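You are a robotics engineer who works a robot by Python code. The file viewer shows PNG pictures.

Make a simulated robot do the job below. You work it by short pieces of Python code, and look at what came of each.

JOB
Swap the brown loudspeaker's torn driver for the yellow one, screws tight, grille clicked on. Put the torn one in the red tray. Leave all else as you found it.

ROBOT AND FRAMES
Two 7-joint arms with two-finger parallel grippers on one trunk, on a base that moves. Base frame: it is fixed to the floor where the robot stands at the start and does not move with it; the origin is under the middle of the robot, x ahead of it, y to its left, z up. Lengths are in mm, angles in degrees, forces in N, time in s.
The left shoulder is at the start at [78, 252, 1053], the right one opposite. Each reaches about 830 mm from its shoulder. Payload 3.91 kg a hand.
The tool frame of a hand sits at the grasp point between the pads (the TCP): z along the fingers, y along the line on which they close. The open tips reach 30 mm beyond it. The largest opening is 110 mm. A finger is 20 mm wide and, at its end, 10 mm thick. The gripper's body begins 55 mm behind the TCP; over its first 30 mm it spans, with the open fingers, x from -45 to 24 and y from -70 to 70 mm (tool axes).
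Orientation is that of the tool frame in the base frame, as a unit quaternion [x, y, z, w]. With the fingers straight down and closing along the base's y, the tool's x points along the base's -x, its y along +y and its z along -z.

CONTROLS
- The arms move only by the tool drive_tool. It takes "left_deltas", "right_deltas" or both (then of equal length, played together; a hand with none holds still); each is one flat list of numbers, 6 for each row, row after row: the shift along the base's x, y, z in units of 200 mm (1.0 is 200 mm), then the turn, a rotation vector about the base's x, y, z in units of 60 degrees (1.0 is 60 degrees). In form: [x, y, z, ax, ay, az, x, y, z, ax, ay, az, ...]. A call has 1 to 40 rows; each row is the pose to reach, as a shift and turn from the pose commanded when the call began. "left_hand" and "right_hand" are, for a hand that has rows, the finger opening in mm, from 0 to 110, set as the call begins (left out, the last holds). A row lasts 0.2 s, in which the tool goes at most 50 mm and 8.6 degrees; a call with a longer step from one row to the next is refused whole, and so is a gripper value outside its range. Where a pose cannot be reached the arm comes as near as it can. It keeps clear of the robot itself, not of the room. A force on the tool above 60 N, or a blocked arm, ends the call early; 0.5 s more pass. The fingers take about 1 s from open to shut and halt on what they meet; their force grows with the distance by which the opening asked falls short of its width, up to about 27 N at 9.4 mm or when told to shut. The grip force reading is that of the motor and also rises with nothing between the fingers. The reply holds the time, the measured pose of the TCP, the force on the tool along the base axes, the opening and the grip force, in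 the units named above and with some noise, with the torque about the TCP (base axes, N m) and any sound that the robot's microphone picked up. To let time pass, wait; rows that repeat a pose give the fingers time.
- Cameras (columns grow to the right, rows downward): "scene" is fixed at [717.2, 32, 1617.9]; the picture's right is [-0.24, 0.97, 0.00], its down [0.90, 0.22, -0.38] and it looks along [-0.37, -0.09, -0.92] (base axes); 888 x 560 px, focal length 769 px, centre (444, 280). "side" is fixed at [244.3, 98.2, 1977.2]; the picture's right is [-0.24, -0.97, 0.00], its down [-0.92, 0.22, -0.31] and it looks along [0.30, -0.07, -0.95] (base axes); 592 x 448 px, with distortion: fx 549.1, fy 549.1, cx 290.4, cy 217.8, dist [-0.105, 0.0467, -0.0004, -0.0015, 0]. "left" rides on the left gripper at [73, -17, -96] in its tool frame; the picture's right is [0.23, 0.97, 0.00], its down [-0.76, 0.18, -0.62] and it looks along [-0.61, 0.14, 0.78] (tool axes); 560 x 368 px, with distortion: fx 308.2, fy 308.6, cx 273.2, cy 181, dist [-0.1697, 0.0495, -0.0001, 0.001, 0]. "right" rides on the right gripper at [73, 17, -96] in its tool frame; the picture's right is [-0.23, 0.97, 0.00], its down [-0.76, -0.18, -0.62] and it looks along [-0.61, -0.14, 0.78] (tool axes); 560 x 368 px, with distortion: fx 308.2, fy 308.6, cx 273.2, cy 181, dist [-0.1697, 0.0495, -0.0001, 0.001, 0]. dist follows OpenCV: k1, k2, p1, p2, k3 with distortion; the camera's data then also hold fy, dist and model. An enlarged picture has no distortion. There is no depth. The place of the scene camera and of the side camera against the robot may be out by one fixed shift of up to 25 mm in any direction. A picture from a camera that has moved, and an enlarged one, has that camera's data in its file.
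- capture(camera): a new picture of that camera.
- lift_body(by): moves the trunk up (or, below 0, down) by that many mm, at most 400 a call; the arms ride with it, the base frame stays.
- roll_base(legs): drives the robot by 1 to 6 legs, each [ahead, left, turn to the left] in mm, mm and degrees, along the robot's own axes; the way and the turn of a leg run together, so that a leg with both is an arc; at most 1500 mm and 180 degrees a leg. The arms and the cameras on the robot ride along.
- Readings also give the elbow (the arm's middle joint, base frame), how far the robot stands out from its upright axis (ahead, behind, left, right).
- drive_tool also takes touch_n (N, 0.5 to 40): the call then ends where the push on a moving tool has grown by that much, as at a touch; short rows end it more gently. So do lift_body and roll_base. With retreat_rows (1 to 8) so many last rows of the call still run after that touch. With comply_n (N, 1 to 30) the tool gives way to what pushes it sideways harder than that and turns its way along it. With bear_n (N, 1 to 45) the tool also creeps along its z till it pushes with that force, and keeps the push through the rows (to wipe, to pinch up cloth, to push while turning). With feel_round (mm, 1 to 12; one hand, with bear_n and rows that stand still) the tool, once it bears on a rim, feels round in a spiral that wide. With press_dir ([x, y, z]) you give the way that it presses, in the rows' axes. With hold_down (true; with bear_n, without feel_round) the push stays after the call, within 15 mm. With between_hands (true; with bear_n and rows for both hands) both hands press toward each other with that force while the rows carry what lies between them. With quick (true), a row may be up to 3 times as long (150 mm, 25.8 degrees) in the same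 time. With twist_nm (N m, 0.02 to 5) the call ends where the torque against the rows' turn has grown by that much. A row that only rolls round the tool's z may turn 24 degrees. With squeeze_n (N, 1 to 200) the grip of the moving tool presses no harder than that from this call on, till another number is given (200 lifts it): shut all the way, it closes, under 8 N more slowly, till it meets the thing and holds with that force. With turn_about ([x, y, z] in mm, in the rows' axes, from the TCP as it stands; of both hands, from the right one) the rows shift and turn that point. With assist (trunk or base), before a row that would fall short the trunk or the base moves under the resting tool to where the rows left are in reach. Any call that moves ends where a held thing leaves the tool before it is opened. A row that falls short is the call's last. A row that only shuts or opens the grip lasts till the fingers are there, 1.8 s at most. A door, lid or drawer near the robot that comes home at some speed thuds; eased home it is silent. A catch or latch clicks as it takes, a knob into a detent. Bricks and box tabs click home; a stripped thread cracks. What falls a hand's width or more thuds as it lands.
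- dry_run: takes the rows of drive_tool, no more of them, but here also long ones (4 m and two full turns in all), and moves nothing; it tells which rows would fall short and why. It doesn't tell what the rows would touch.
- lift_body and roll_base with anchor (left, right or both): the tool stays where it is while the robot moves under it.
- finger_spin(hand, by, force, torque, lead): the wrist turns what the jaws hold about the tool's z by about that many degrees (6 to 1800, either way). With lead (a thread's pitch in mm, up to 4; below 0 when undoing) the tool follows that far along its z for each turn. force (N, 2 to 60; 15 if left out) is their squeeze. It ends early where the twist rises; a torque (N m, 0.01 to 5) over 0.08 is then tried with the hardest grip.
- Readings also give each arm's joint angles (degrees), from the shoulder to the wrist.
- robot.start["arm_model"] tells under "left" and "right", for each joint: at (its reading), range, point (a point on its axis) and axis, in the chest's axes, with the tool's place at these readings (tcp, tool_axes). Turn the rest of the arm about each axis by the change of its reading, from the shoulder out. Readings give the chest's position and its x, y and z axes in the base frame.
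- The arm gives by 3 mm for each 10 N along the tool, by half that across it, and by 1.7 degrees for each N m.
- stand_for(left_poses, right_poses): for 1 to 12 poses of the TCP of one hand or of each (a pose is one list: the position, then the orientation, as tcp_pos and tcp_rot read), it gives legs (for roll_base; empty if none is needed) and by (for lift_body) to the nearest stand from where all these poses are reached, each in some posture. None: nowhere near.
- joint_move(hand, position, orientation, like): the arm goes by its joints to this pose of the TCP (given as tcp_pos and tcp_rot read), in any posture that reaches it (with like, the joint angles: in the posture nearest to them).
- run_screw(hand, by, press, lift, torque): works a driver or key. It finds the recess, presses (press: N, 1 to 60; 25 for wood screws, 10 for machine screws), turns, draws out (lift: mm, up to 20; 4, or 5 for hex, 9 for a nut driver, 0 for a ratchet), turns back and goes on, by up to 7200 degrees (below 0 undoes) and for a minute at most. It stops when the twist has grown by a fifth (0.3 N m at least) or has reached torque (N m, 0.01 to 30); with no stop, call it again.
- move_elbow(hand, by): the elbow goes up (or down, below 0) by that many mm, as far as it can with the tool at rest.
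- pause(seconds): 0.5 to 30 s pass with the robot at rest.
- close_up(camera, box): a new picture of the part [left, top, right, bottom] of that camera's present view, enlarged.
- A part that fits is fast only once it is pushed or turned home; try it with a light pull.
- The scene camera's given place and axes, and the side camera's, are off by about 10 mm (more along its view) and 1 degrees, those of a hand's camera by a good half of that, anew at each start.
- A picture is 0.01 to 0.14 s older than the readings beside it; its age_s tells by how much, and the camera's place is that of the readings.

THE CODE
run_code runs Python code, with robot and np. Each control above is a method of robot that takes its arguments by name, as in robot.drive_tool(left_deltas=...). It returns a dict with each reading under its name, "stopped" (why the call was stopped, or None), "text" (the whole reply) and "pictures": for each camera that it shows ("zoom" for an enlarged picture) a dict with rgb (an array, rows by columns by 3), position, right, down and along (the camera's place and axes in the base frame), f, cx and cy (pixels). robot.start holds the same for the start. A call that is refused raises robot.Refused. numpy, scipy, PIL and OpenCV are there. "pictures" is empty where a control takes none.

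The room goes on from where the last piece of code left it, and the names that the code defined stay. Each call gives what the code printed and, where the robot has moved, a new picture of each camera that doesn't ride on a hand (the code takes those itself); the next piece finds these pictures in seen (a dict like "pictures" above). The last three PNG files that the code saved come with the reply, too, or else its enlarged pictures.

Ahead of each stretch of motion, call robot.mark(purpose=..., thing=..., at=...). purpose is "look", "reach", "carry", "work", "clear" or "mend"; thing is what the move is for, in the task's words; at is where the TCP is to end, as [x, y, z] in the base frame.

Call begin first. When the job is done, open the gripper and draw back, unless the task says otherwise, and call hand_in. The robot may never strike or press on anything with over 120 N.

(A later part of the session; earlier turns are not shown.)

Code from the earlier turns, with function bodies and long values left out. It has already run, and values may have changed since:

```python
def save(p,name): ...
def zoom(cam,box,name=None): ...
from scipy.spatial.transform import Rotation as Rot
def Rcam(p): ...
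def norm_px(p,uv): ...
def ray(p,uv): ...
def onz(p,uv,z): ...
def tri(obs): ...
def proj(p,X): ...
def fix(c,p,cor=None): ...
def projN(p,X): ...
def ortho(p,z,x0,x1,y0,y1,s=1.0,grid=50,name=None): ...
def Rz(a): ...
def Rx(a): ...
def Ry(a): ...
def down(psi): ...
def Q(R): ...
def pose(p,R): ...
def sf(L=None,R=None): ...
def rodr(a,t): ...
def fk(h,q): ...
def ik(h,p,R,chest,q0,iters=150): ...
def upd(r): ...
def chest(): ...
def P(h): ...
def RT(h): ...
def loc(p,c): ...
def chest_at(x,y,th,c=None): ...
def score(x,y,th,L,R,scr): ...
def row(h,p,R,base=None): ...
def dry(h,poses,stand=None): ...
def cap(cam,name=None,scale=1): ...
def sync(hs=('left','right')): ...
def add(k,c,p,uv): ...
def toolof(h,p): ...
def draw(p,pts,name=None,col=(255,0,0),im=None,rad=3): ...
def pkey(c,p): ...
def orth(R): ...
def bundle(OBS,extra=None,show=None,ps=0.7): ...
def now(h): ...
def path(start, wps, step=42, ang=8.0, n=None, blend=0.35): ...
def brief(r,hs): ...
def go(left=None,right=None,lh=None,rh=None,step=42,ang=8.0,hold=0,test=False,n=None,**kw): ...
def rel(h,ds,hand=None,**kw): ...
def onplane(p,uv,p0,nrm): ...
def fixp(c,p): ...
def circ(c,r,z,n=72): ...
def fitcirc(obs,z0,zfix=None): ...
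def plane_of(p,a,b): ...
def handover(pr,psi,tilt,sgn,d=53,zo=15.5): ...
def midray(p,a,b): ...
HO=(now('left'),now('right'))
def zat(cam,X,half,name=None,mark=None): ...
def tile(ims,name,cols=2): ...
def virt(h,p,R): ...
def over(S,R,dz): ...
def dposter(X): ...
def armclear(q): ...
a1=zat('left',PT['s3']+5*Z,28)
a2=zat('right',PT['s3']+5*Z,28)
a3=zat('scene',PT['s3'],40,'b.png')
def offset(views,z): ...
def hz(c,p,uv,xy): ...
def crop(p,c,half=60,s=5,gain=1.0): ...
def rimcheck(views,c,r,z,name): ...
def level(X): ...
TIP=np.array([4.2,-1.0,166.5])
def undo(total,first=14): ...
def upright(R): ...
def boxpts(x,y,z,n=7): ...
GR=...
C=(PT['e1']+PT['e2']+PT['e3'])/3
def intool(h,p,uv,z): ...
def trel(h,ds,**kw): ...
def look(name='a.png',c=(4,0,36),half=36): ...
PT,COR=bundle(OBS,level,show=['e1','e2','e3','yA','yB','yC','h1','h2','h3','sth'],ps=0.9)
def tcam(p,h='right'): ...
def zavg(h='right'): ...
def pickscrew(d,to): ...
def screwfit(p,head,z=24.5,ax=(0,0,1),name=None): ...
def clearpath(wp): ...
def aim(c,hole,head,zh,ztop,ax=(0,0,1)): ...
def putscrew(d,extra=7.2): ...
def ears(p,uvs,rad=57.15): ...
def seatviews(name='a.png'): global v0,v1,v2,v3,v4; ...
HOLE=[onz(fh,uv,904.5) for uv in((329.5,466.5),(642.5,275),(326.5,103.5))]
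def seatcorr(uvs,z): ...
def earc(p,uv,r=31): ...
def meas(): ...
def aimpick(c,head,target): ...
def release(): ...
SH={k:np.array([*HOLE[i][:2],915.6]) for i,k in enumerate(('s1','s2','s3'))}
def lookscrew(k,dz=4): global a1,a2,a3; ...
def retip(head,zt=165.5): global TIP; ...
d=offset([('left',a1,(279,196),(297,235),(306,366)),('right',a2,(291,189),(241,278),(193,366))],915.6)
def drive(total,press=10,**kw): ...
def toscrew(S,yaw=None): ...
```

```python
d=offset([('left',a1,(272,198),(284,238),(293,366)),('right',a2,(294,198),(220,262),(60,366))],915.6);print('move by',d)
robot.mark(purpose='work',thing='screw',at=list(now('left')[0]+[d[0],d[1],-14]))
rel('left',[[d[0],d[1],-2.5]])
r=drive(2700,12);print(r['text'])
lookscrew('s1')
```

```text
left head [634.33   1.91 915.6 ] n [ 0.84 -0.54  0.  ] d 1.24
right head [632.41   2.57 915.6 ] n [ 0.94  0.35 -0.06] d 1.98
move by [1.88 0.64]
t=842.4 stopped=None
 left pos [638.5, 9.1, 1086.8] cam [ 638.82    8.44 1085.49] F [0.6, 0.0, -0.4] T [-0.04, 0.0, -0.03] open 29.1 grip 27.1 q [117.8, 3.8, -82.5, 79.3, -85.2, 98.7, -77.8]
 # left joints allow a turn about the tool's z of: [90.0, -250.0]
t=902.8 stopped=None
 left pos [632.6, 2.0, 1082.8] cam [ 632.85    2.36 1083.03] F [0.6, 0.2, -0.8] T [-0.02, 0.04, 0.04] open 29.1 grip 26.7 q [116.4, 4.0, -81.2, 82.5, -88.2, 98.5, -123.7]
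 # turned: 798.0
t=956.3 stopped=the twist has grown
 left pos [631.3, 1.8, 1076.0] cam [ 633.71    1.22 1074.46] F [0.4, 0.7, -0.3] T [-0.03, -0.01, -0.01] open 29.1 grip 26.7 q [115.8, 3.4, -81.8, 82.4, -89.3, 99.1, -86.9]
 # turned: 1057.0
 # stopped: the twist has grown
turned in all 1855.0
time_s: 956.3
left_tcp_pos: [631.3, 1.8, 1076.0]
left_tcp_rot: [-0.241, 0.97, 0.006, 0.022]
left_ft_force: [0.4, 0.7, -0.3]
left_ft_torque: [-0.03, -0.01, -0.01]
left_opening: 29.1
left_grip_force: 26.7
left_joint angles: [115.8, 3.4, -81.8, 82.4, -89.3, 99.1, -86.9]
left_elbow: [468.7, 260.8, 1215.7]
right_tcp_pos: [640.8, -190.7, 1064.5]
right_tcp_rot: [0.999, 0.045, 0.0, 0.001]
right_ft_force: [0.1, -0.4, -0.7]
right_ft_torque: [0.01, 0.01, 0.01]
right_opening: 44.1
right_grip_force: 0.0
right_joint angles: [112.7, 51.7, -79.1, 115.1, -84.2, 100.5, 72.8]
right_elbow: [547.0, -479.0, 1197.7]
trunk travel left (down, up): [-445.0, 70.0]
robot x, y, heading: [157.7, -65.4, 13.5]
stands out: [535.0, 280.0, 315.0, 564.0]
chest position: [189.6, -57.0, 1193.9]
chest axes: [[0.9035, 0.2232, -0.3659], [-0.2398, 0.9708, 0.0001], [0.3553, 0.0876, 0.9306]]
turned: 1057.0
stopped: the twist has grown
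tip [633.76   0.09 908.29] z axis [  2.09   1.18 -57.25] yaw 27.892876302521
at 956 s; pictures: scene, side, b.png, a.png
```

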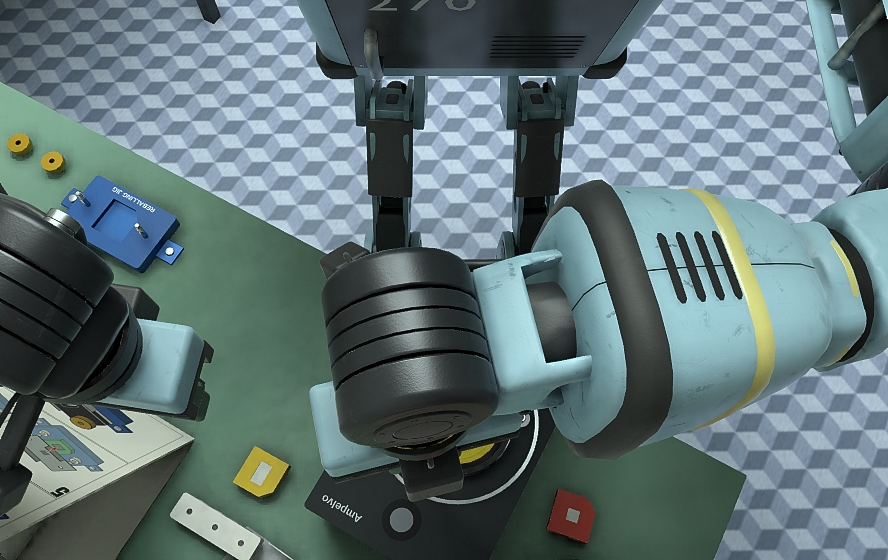

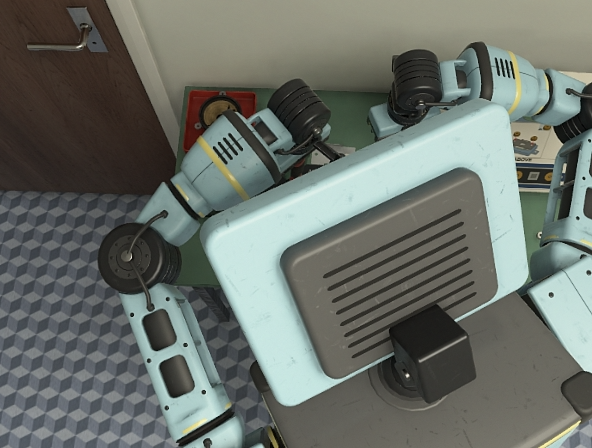

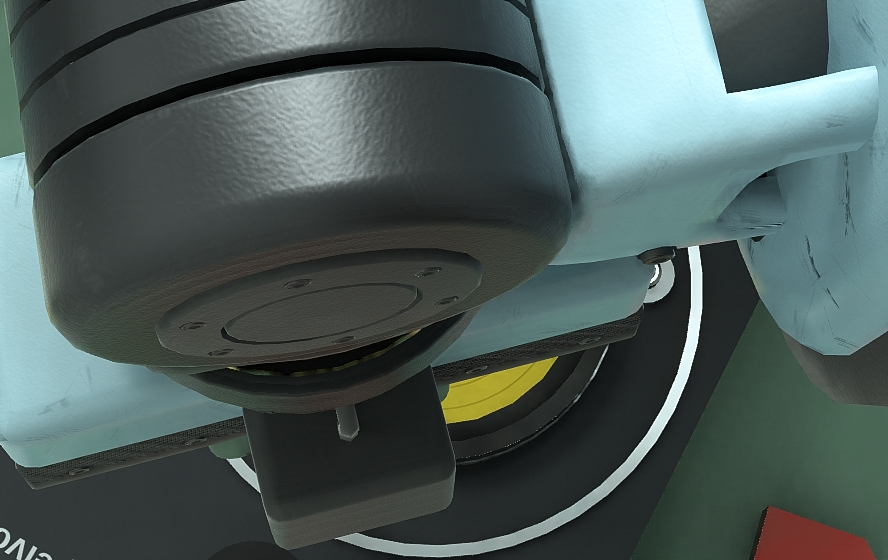

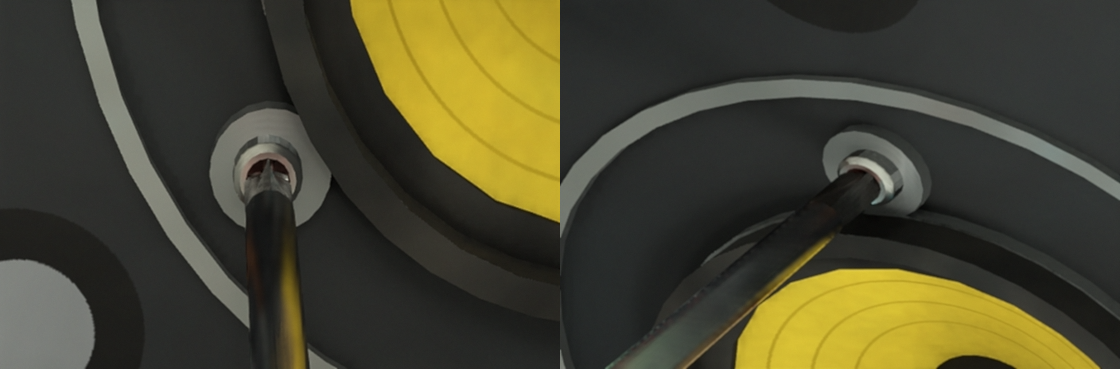

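```python
def snug(nm=0.45,deg=36):
    p_,R_=now('left');y0=np.degrees(np.arctan2(-R_[1,0],-R_[0,0]))
    r=rel('left',[[0,0,0,0,0,0]]*4+[[0,0,0,0,0,-a] for a in np.linspace(deg/36,deg,36)],bear_n=18,press_dir=[0,0,-1],twist_nm=nm,turn_about=[float(x) for x in R_@TIP])
    R2=now('left')[1];print('turned',(y0-np.degrees(np.arctan2(-R2[1,0],-R2[0,0]))+180)%360-180);return r
old=(a1,a2)
r=snug();lookscrew('s1');tile([old[0],old[1],a1,a2],'a.png')
```

```text
t=963.0 stopped=stopped in row 26 (left hand): the torque grew by the amount asked; the commanded pose is now the measured one
 left pos [634.5, 1.0, 1076.4] cam [ 634.47    1.7  1074.16] F [-1.4, 0.1, -1.6] T [-0.03, 0.13, 0.05] open 29.2 grip 27.4 q [115.6, 3.6, -81.5, 82.5, -89.4, 98.7, -105.8]
 # left joints allow a turn about the tool's z of: [60.0, -280.0]
 # stopped in row 26 (left hand): the torque grew by the amount asked; the commanded pose is now the measured one
turned 18.79109695534757
tip [634.14   0.68 908.  ] z axis [  2.35   0.46 -57.25] yaw 9.10177934717342
at 963 s; pictures: scene, side, b.png, a.png
```

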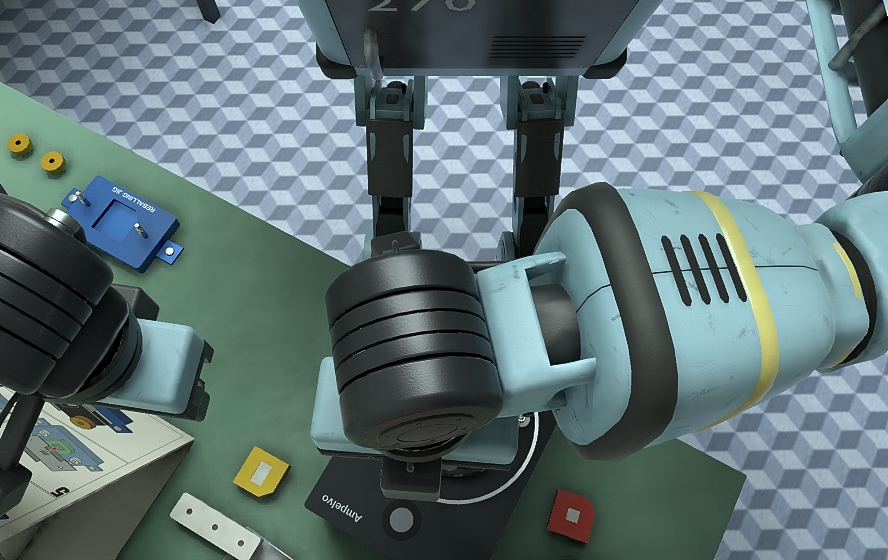

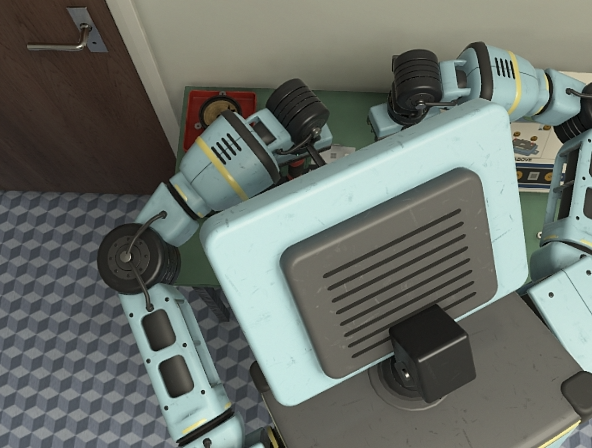

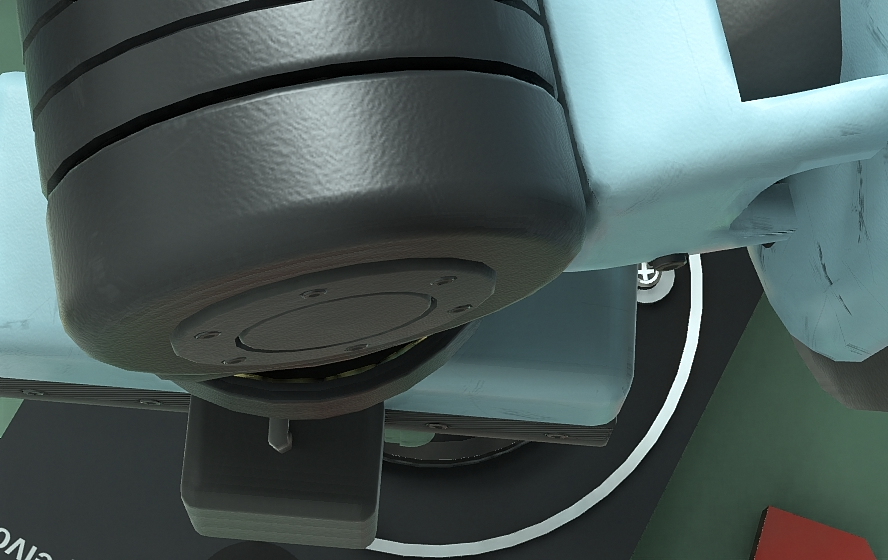

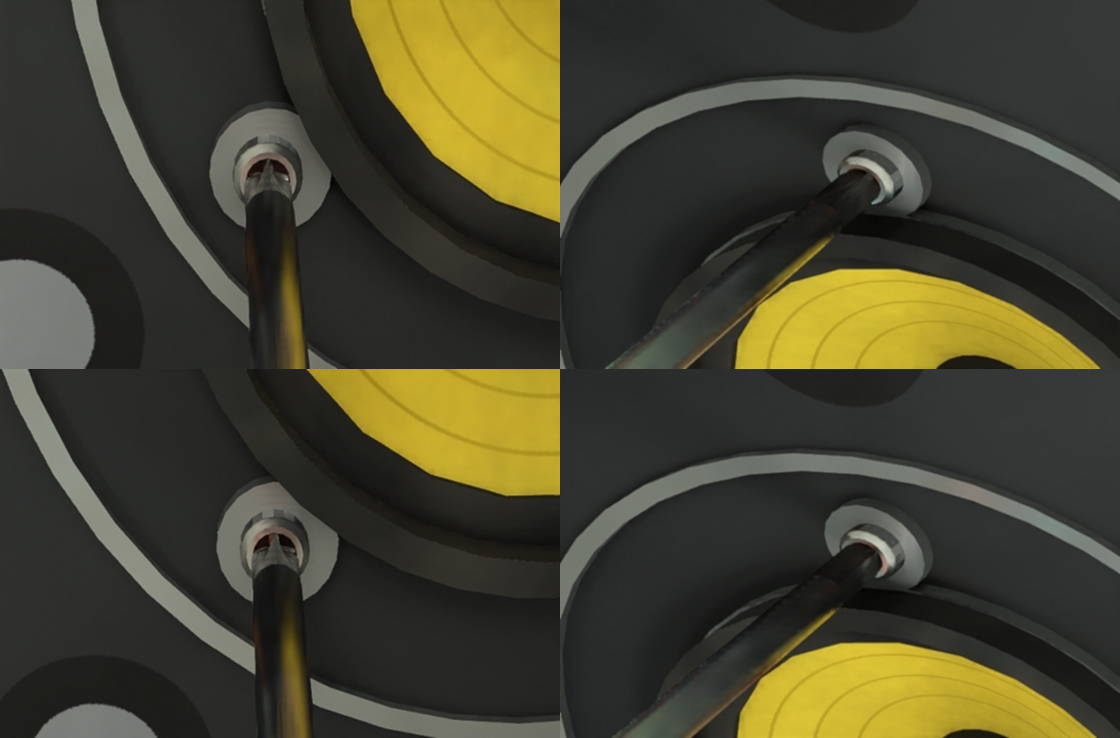

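```python
retip((276,180),163)
toscrew(np.r_[HOLE[1][:2],912.3],50);lookscrew('s2');a4=zat('right',PT['s1'],28);tile([a1,a2,a4],'a.png')
```

```text
tip in tool [  8.23  -0.46 163.  ]
t=965.3 stopped=None
 left pos [566.9, 77.7, 1085.7] cam [ 567.45   76.88 1083.95] F [-0.2, 0.3, -0.8] T [0.02, -0.03, -0.01] open 29.2 grip 26.9 q [118.5, 20.2, -83.0, 103.3, -81.3, 97.8, -59.7]
 # left joints allow a turn about the tool's z of: [110.0, -270.0]
tip [562.37  70.71 917.93] z axis [ -0.05   0.15 -57.3 ] yaw 50.14273021264299
at 965 s; pictures: scene, side, b.png, a.png
```

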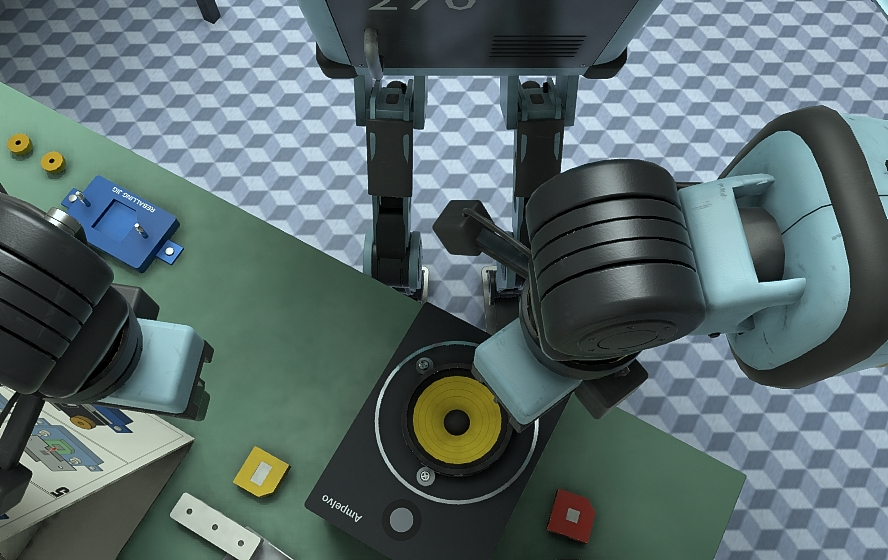

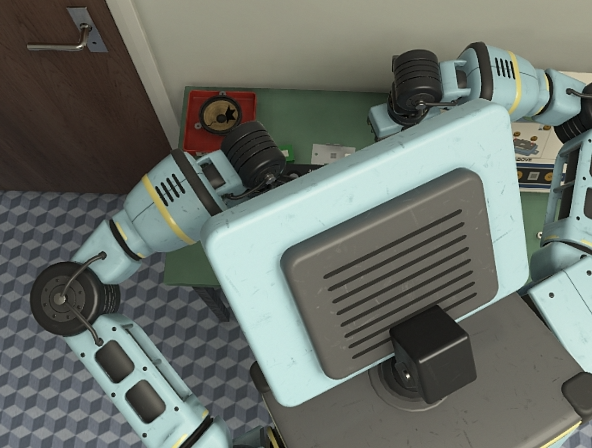

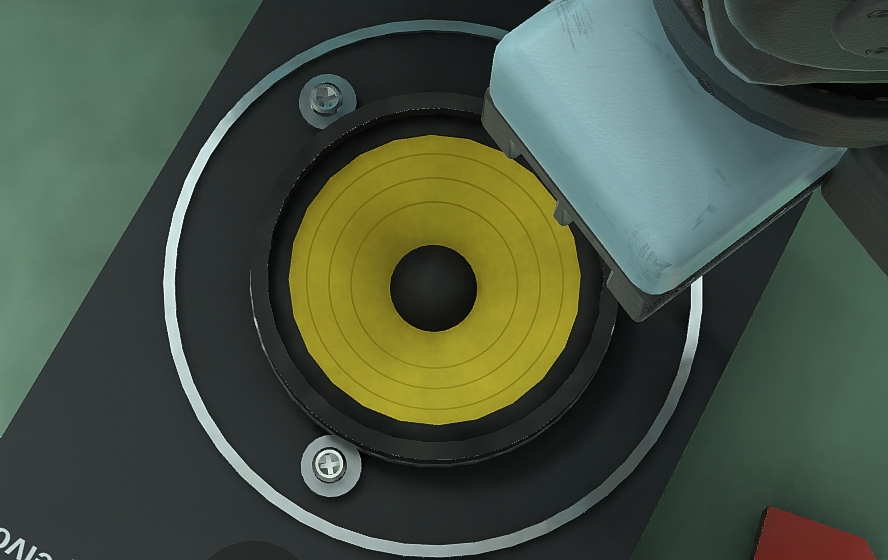

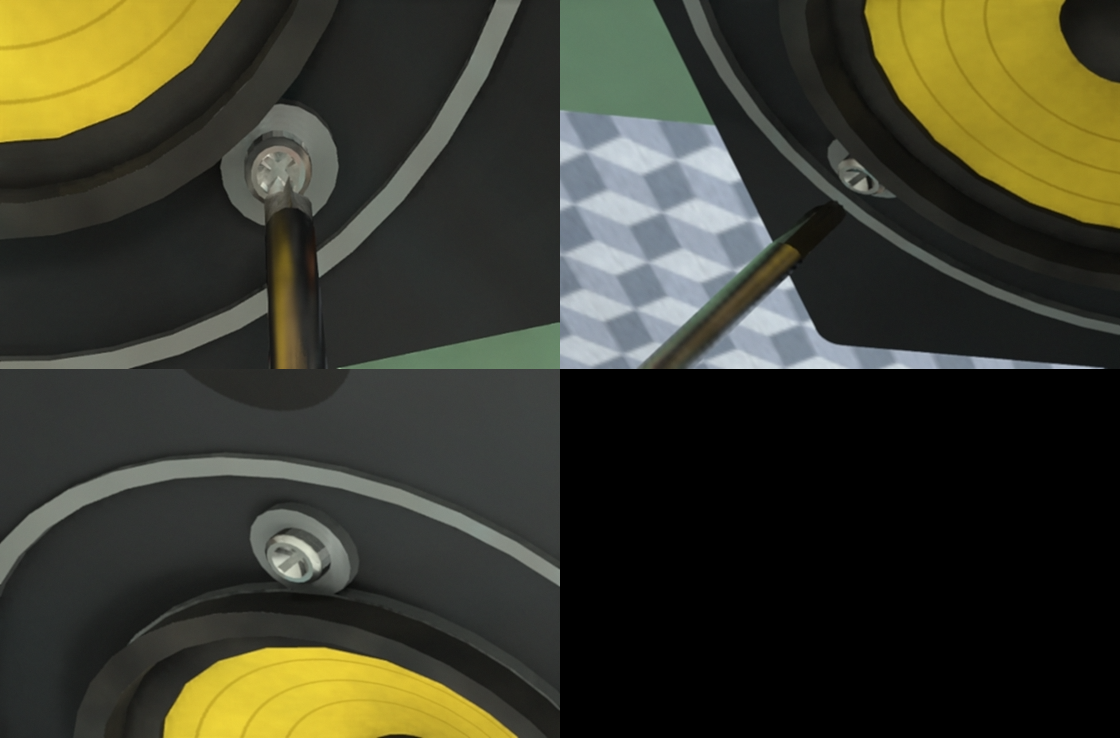

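```python
d=offset([('left',a1,(279,173),(289,210),(299,366)),('right',a2,(298,180),(231,251),(100,366))],912.5);print('move by',d)
robot.mark(purpose='work',thing='screw',at=list(now('left')[0]+[d[0],d[1],-10]))
if np.linalg.norm(d)>1.5: rel('left',[[d[0],d[1],0]])
r=drive(1080,12)
lookscrew('s2')
```

```text
left head [563.29  70.07 912.5 ] n [ 0.92 -0.38 -0.01] d 1.01
right head [563.64  72.85 912.5 ] n [ 0.88  0.47 -0.05] d 1.64
move by [1.43 0.82]
t=965.8 stopped=None
 left pos [569.0, 78.2, 1085.5] cam [ 570.26   77.74 1084.93] F [-0.1, 0.6, -1.1] T [0.01, 0.0, -0.02] open 29.2 grip 27.1 q [118.5, 20.2, -83.0, 102.8, -81.4, 97.8, -60.2]
 # left joints allow a turn about the tool's z of: [110.0, -270.0]
t=1008.7 stopped=the twist has grown
 left pos [562.2, 71.9, 1076.7] cam [ 562.51   71.8  1074.3 ] F [0.2, -0.2, 0.0] T [0.01, 0.01, 0.01] open 29.2 grip 27.3 q [118.2, 18.9, -84.6, 103.0, -80.7, 97.9, 36.9]
 # turned: 242.0
 # stopped: the twist has grown
turned in all 242.0
tip [564.75  71.85 908.11] z axis [ -1.66   1.48 -57.26] yaw 145.82132461134074
at 1009 s; pictures: scene, side, b.png, a.png
```

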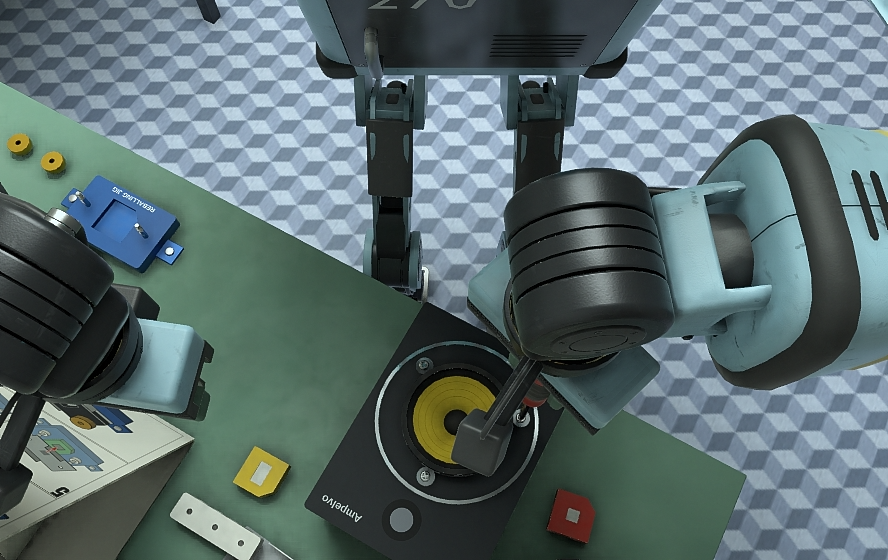

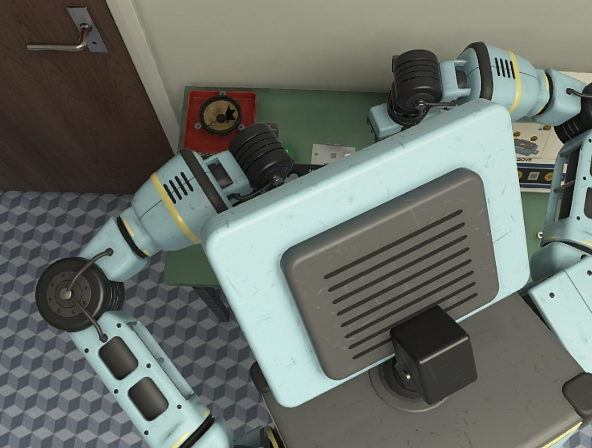

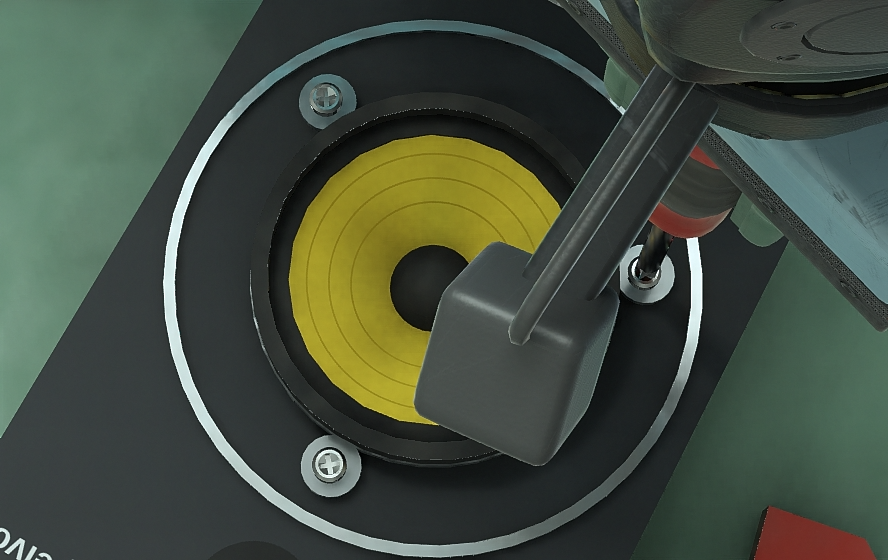

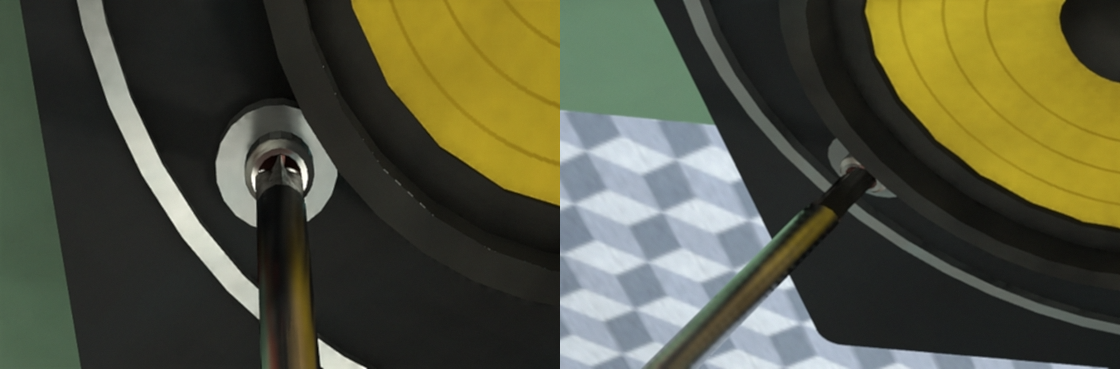

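```python
retip((279,174),163)
r=snug();lookscrew('s2');old=(a1,a2)
if r['stopped'] and 'torque grew' in r['stopped']:
    toscrew(np.r_[HOLE[2][:2],912.5]);lookscrew('s3');a4=zat('right',PT['s2'],28);tile([a1,a2,old[0],a4],'a.png')
```

```text
tip in tool [  8.15  -0.49 163.  ]
t=1015.1 stopped=stopped in row 24 (left hand): the torque grew by the amount asked; the commanded pose is now the measured one
 left pos [562.5, 71.6, 1076.5] cam [ 562.69   70.95 1074.41] F [-1.2, -0.1, -1.4] T [-0.01, 0.1, 0.0] open 29.2 grip 27.1 q [117.5, 18.6, -83.8, 103.0, -81.7, 98.9, 19.6]
 # left joints allow a turn about the tool's z of: [190.0, -150.0]
 # stopped in row 24 (left hand): the torque grew by the amount asked; the commanded pose is now the measured one
turned 17.446005641221717
tip [564.14  70.62 908.22] z axis [ -1.38   1.98 -57.25] yaw 128.37531897011903
t=1017.0 stopped=None
 left pos [532.2, -16.1, 1086.1] cam [ 532.57  -15.95 1085.13] F [1.3, -0.3, -0.6] T [-0.03, -0.01, -0.03] open 29.2 grip 26.9 q [118.8, 7.2, -82.3, 102.8, -80.8, 96.7, 31.1]
 # left joints allow a turn about the tool's z of: [200.0, -160.0]
tip [538.15 -22.46 919.15] z axis [  0.04  -0.15 -57.3 ] yaw 128.44949832354175
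at 1017 s; pictures: scene, side, b.png, a.png
```

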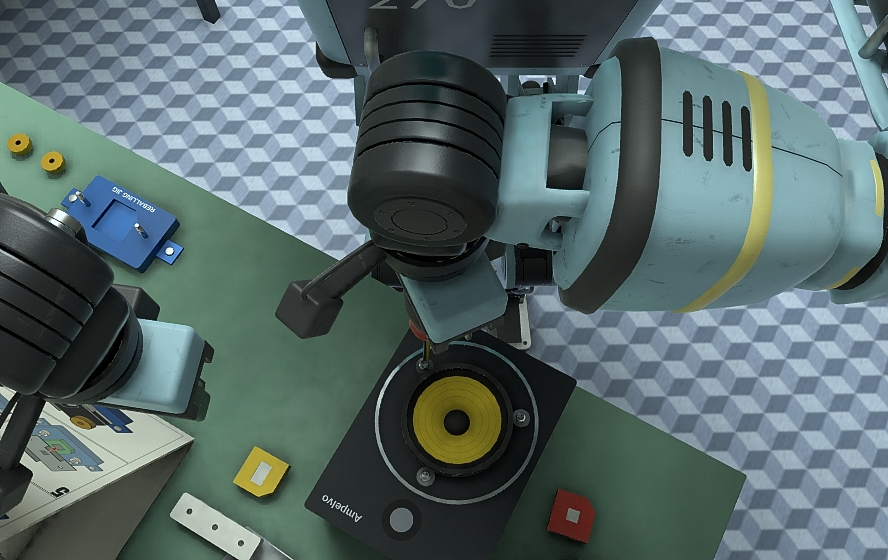

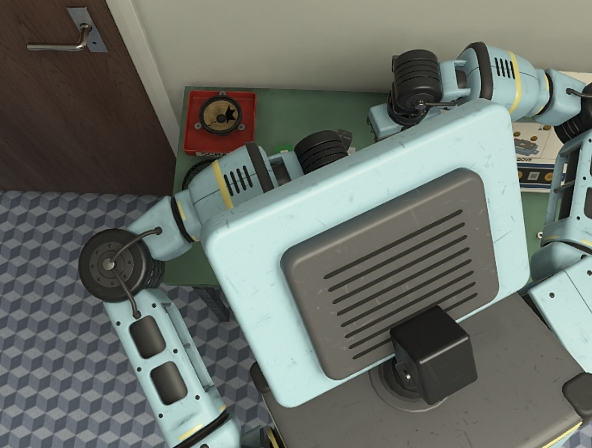

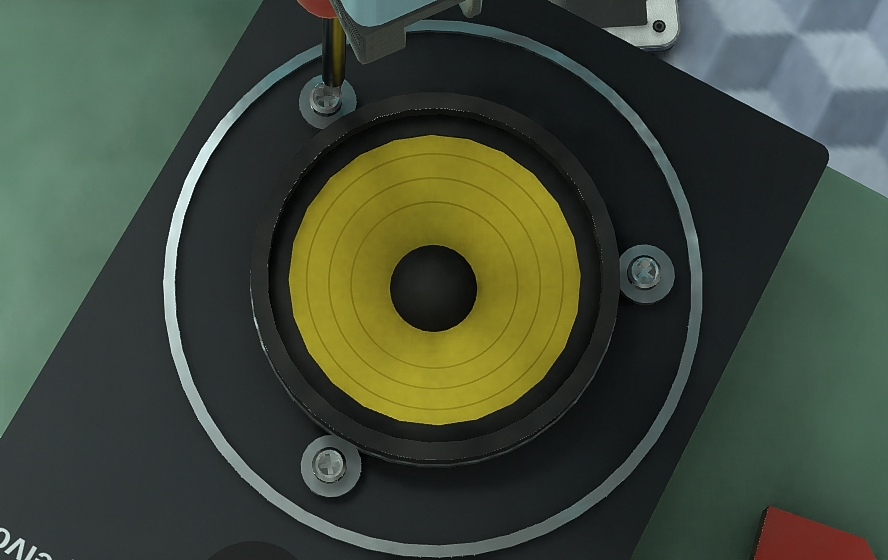

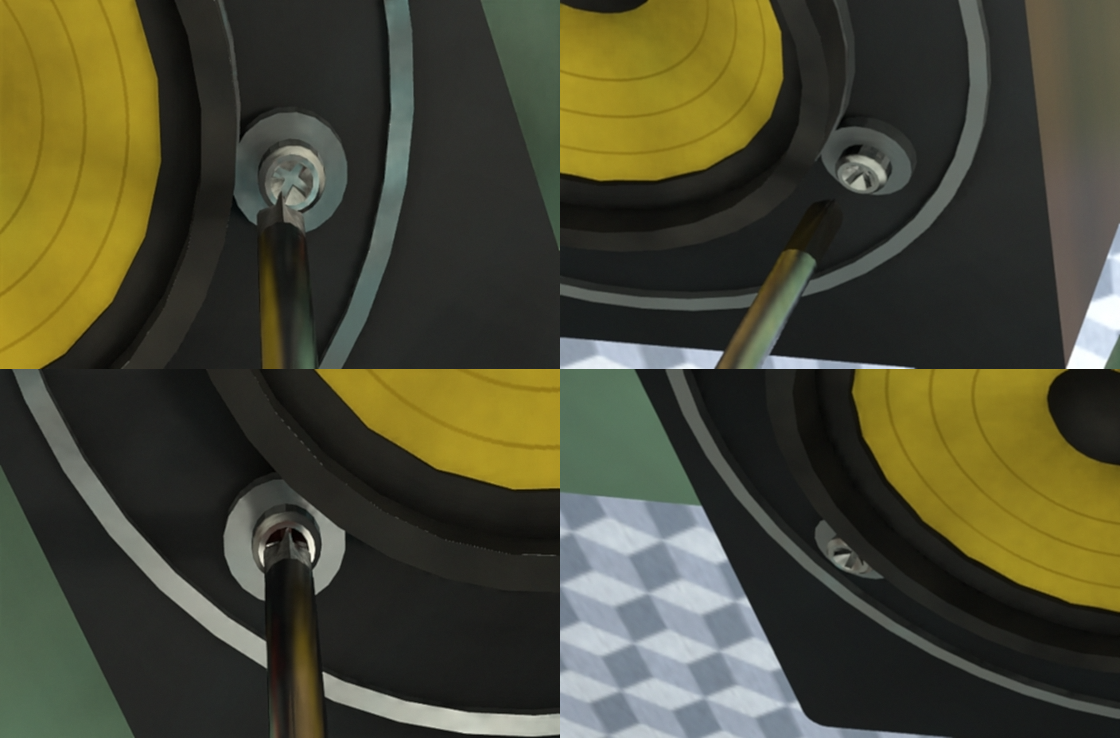

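```python
d=offset([('left',a1,(293,181),(282,230),(290,366)),('right',a2,(299,177),(237,258),(178,366)),('scene',a3,(326,99),(334,50),(333.3,85))],912.7);print('move by',d)
robot.mark(purpose='work',thing='screw',at=list(now('left')[0]+[d[0],d[1],-10]))
rel('left',[[d[0],d[1],-1]])
r=drive(1080,12)
lookscrew('s3')
```

```text
left head [537.57 -24.16 912.7 ] n [ 0.57  0.82 -0.01] d -1.85
right head [537.46 -22.19 912.7 ] n [0.69 0.73 0.01] d -2.61
scene head [538.42 -22.88 912.7 ] n [ 0.23 -0.97  0.02] d 1.92
move by [-0.98 -2.12]
t=1017.5 stopped=None
 left pos [531.2, -18.9, 1085.4] cam [ 532.56  -18.37 1084.15] F [-0.5, -0.7, -0.4] T [0.0, 0.01, 0.01] open 29.2 grip 26.9 q [118.7, 6.8, -82.4, 102.7, -80.9, 96.5, 31.4]
 # left joints allow a turn about the tool's z of: [200.0, -160.0]
t=1063.3 stopped=the twist has grown
 left pos [538.1, -23.3, 1075.6] cam [ 537.66  -23.27 1074.39] F [-0.3, -0.1, 0.5] T [-0.02, 0.03, -0.02] open 29.2 grip 26.4 q [121.7, 5.0, -87.2, 99.1, -77.4, 93.9, 37.8]
 # turned: 485.0
 # stopped: the twist has grown
turned in all 485.0
tip [538.15 -23.93 908.19] z axis [ -2.01   1.56 -57.24] yaw 137.0827456567813
at 1063 s; pictures: scene, side, b.png, a.png
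```

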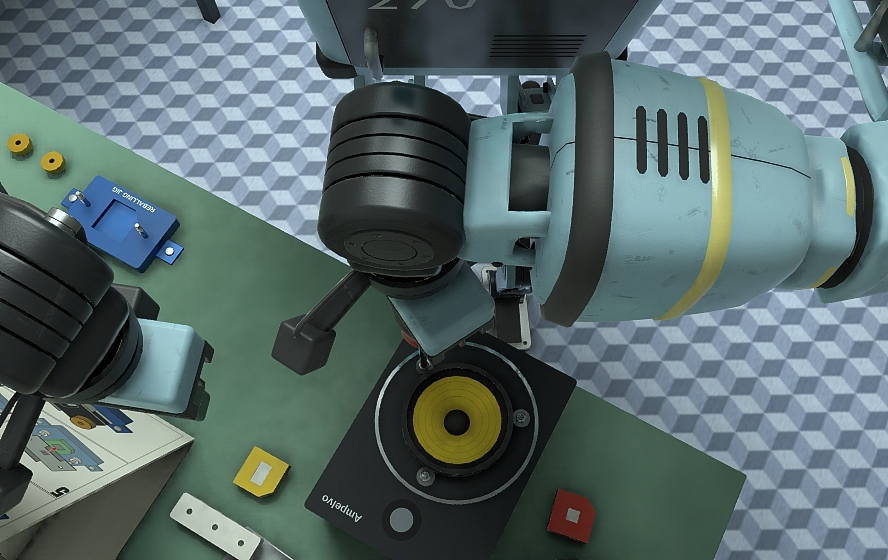

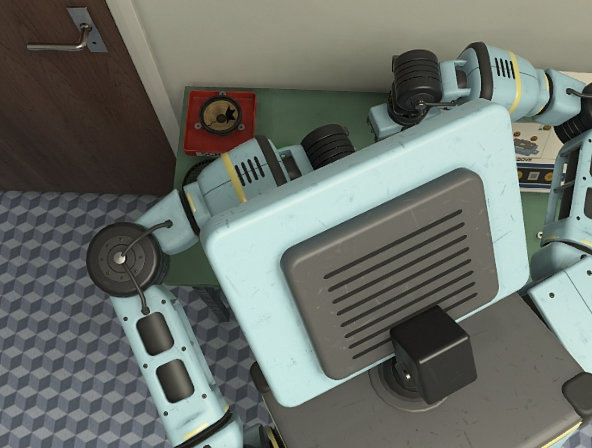

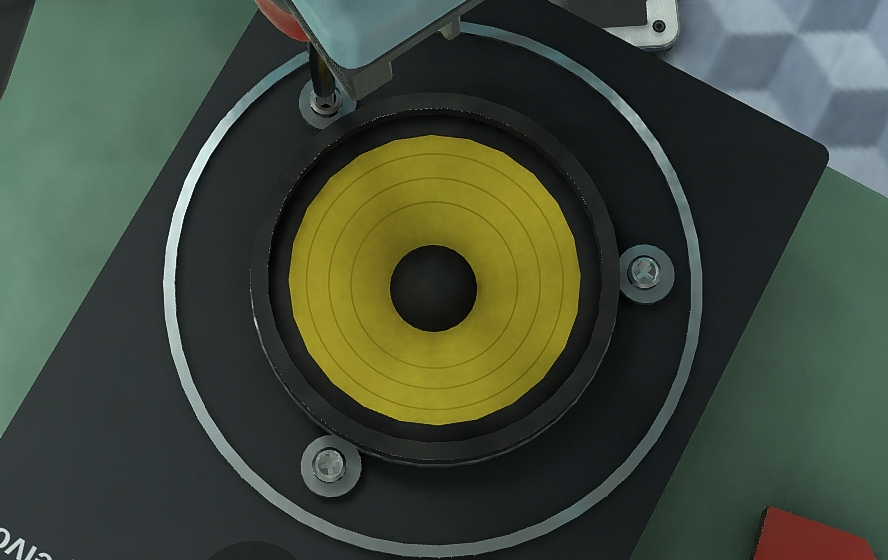

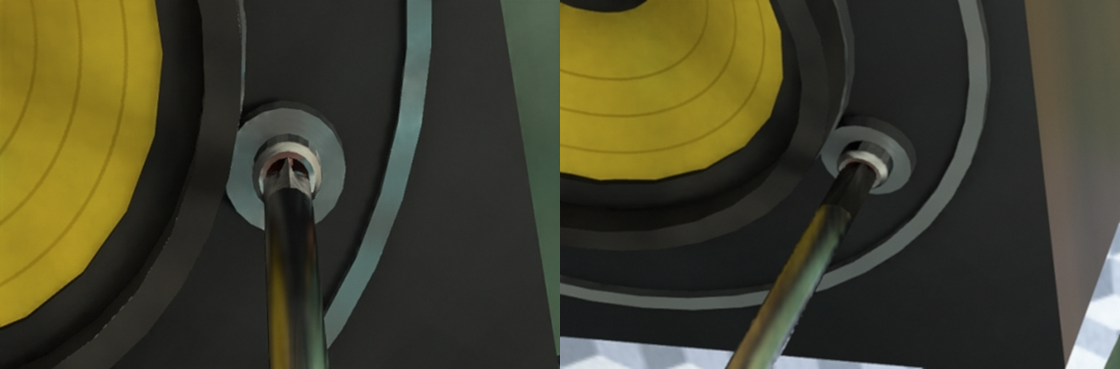

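```python
retip((288,176),163)
r=snug();lookscrew('s3')
h1_=zoom('right',[40,170,240,300]);h2_=zoom('left',[140,30,440,310])
p_,R_=now('left');ax=[p_+R_@(np.array([0.5,-0.3,0])+(TIP-[0.5,-0.3,0])*s/166) for s in(-38,-21,41,65,110,153,166)]
tile([a1,a2,draw(fix('right',h1_),ax,None,(0,255,255)),draw(fix('left',h2_),ax,None,(0,255,255))],'a.png')
```

```text
tip in tool [  7.87  -0.49 163.  ]
t=1071.0 stopped=stopped in row 25 (left hand): the torque grew by the amount asked; the commanded pose is now the measured one
 left pos [539.5, -22.3, 1074.9] cam [ 539.34  -23.34 1073.5 ] F [-0.3, -0.3, -0.1] T [-0.07, 0.11, 0.11] open 29.2 grip 27.1 q [120.6, 4.9, -86.1, 98.9, -78.5, 95.2, 19.1]
 # left joints allow a turn about the tool's z of: [190.0, -170.0]
 # stopped in row 25 (left hand): the torque grew by the amount asked; the commanded pose is now the measured one
turned 18.79073635410643
tip [537.92 -25.2  907.33] z axis [ -1.93   1.67 -57.24] yaw 118.29200930267487
at 1071 s; pictures: scene, side, b.png, a.png
```

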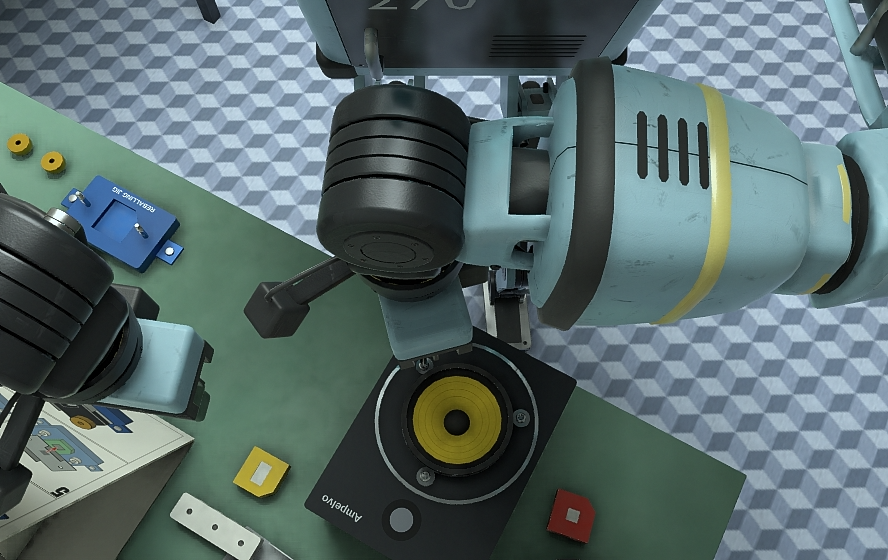

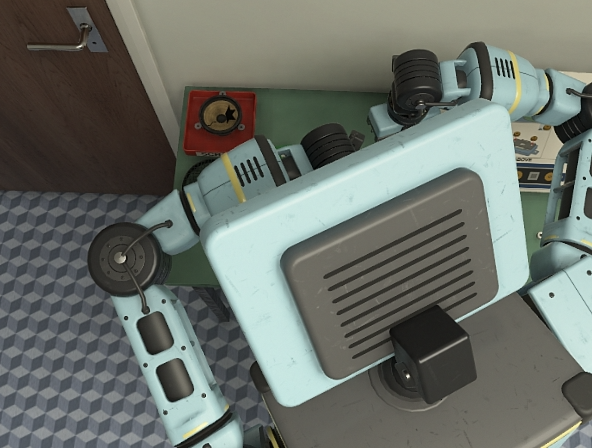

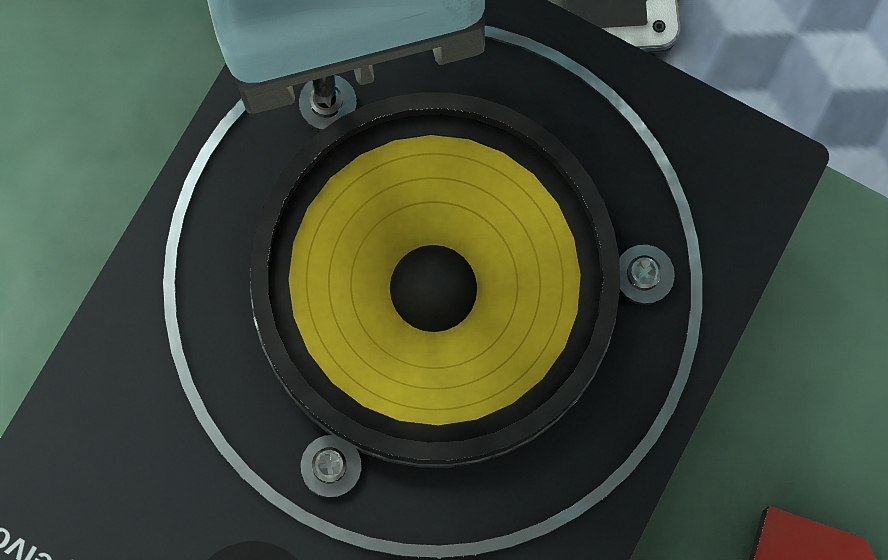

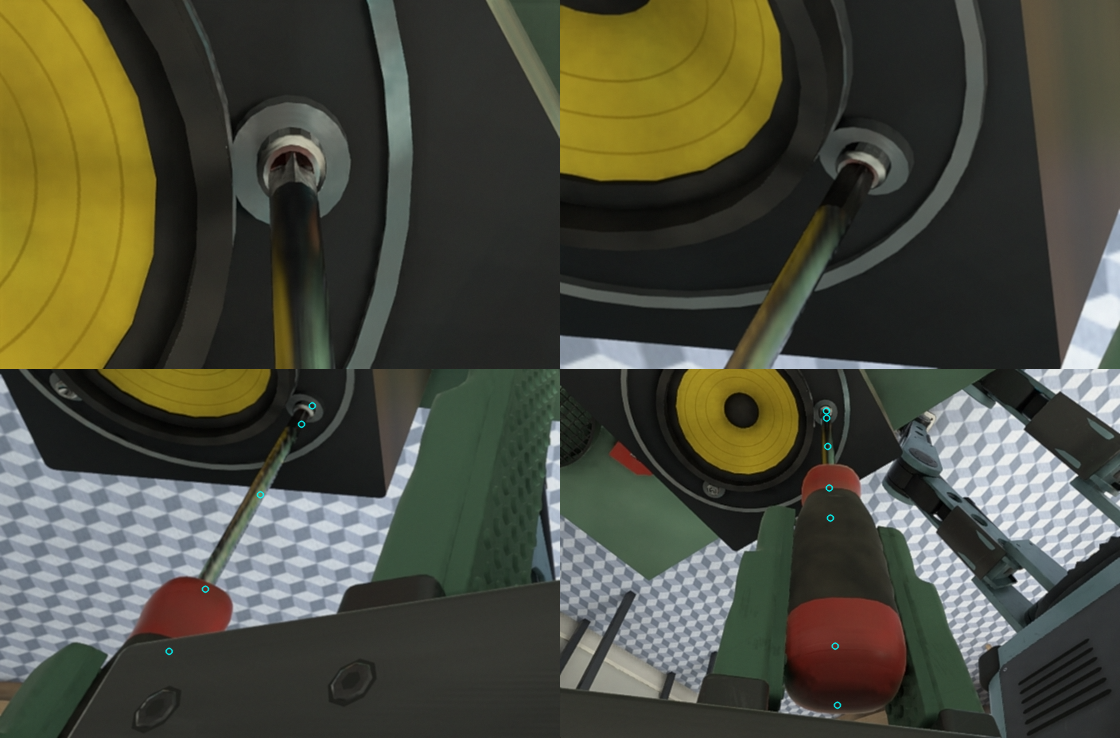

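```python
(pL,RL),(pR,RR)=HO
a=TIP-[0.5,-0.3,0];a/=np.linalg.norm(a)
RL2=RL@Rot.from_rotvec(np.cross(a,[0,0,1])).as_matrix()
p_,R_=now('left')
wl=[(p_+[0,0,24],R_),(pL,RL2)]
wr=[(now('right')[0]+[0,8,12],down(-168)),(pR-62*RR[:,2],RR)]
n=max(len(path(now('left'),wl,30,6.5)),len(path(now('right'),wr,30,6.5)))
GF=np.vstack([GR,boxpts((-10,10),(22,37),(-55,30),3),boxpts((-10,10),(-37,-22),(-55,30),3)])
SDp=np.array([a*s for s in np.linspace(-38,166,25)])
print([round(np.min(np.linalg.norm((np.vstack([SDp,GF])@Ra.T+pa)[:,None]-(GF@Rb.T+pb)[None],axis=2))) for (pa,Ra),(pb,Rb) in zip(path(now('left'),wl,30,6.5,n),path(now('right'),wr,30,6.5,n))])
print([round((pa+Ra@TIP)[2]) for pa,Ra in path(now('left'),wl,30,6.5,n)])
go(left=wl,right=wr,step=30,ang=6.5,test=True)
```

```text
[33, 28, 21, 19, 17, 40, 46, 43, 32, 19, 16, 16, 16, 18]
[921, 931, 932, 934, 935, 938, 941, 945, 949, 954, 959, 965, 970, 972]
14 rows every row is in reach
at 1071 s; pictures: scene, side
```

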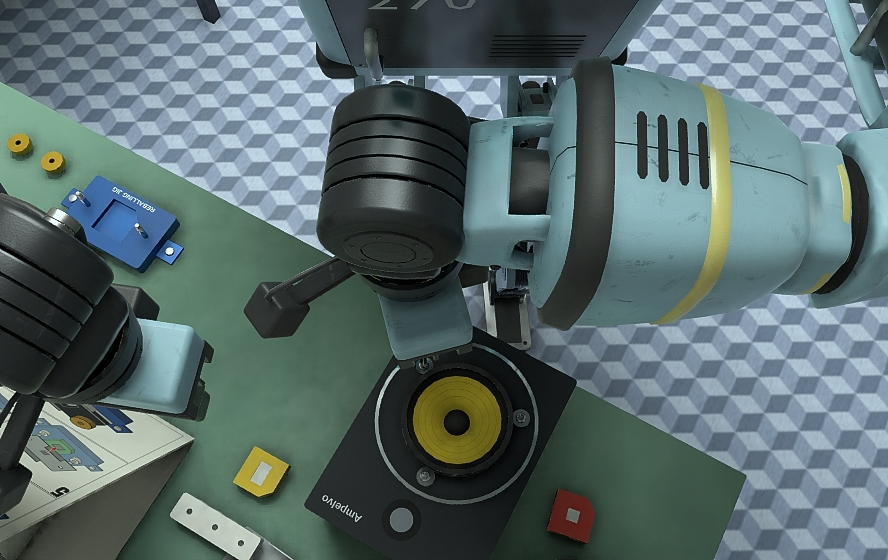

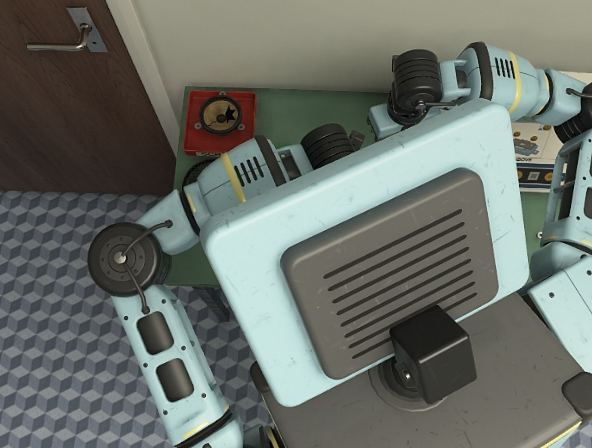

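```python
wr=[(np.array([622,-165,1135]),down(-118)@Ry(40)),(pR-68*RR[:,2],RR)]
n=max(len(path(now('left'),wl,30,6.5)),len(path(now('right'),wr,30,6.5)))
dist=[round(np.min(np.linalg.norm((np.vstack([SDp,GF])@Ra.T+pa)[:,None]-(GF@Rb.T+pb)[None],axis=2))) for (pa,Ra),(pb,Rb) in zip(path(now('left'),wl,30,6.5,n),path(now('right'),wr,30,6.5,n))];print(dist)
assert min(dist[:-2])>=24
robot.mark(purpose='carry',thing='screwdriver',at=list(pL))
go(left=wl,right=wr,step=30,ang=6.5,rh=46)
h1_=zoom('right',[120,0,440,260]);h2_=zoom('left',[150,0,450,230]);h3_=zoom('scene',[280,380,500,520])
p_,R_=now('left');ax=[p_+R_@(np.array([0.5,-0.3,0])+(TIP-[0.5,-0.3,0])*s/166) for s in(41,65,110,153,166)]
tile([draw(fix('right',h1_),ax,None,(0,255,255)),draw(fix('left',h2_),ax,None,(0,255,255))],'a.png');draw(fix('scene',h3_),ax,'b.png',(0,255,255))
tile([zat('left',PT['s1'],28),zat('left',PT['s2'],28),zat('left',PT['s3'],28),zat('left',C,75)],'c.png')
```

```text
[35, 34, 35, 36, 44, 62, 84, 90, 85, 84, 84, 69, 48, 30, 22]
t=1074.5 stopped=None
 left pos [663.2, 14.4, 1096.8] cam [ 663.82   12.58 1097.18] F [-0.1, 0.4, -0.7] T [0.04, -0.01, 0.0] open 29.2 grip 26.3 q [108.0, 11.9, -74.2, 68.7, -60.8, 85.2, 28.2]
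 right pos [639.9, -77.4, 1118.2] cam [ 637.58  -76.68 1118.13] F [0.1, 0.1, -0.2] T [0.05, -0.07, 0.04] open 47.3 grip 0.0 q [103.4, 55.1, -68.1, 124.0, -91.1, 60.8, 8.2]
 # left joints allow a turn about the tool's z of: [200.0, -180.0]
 # right joints allow a turn about the tool's z of: [160.0, -180.0]
at 1074 s; pictures: scene, side, a.png, b.png, c.png
```

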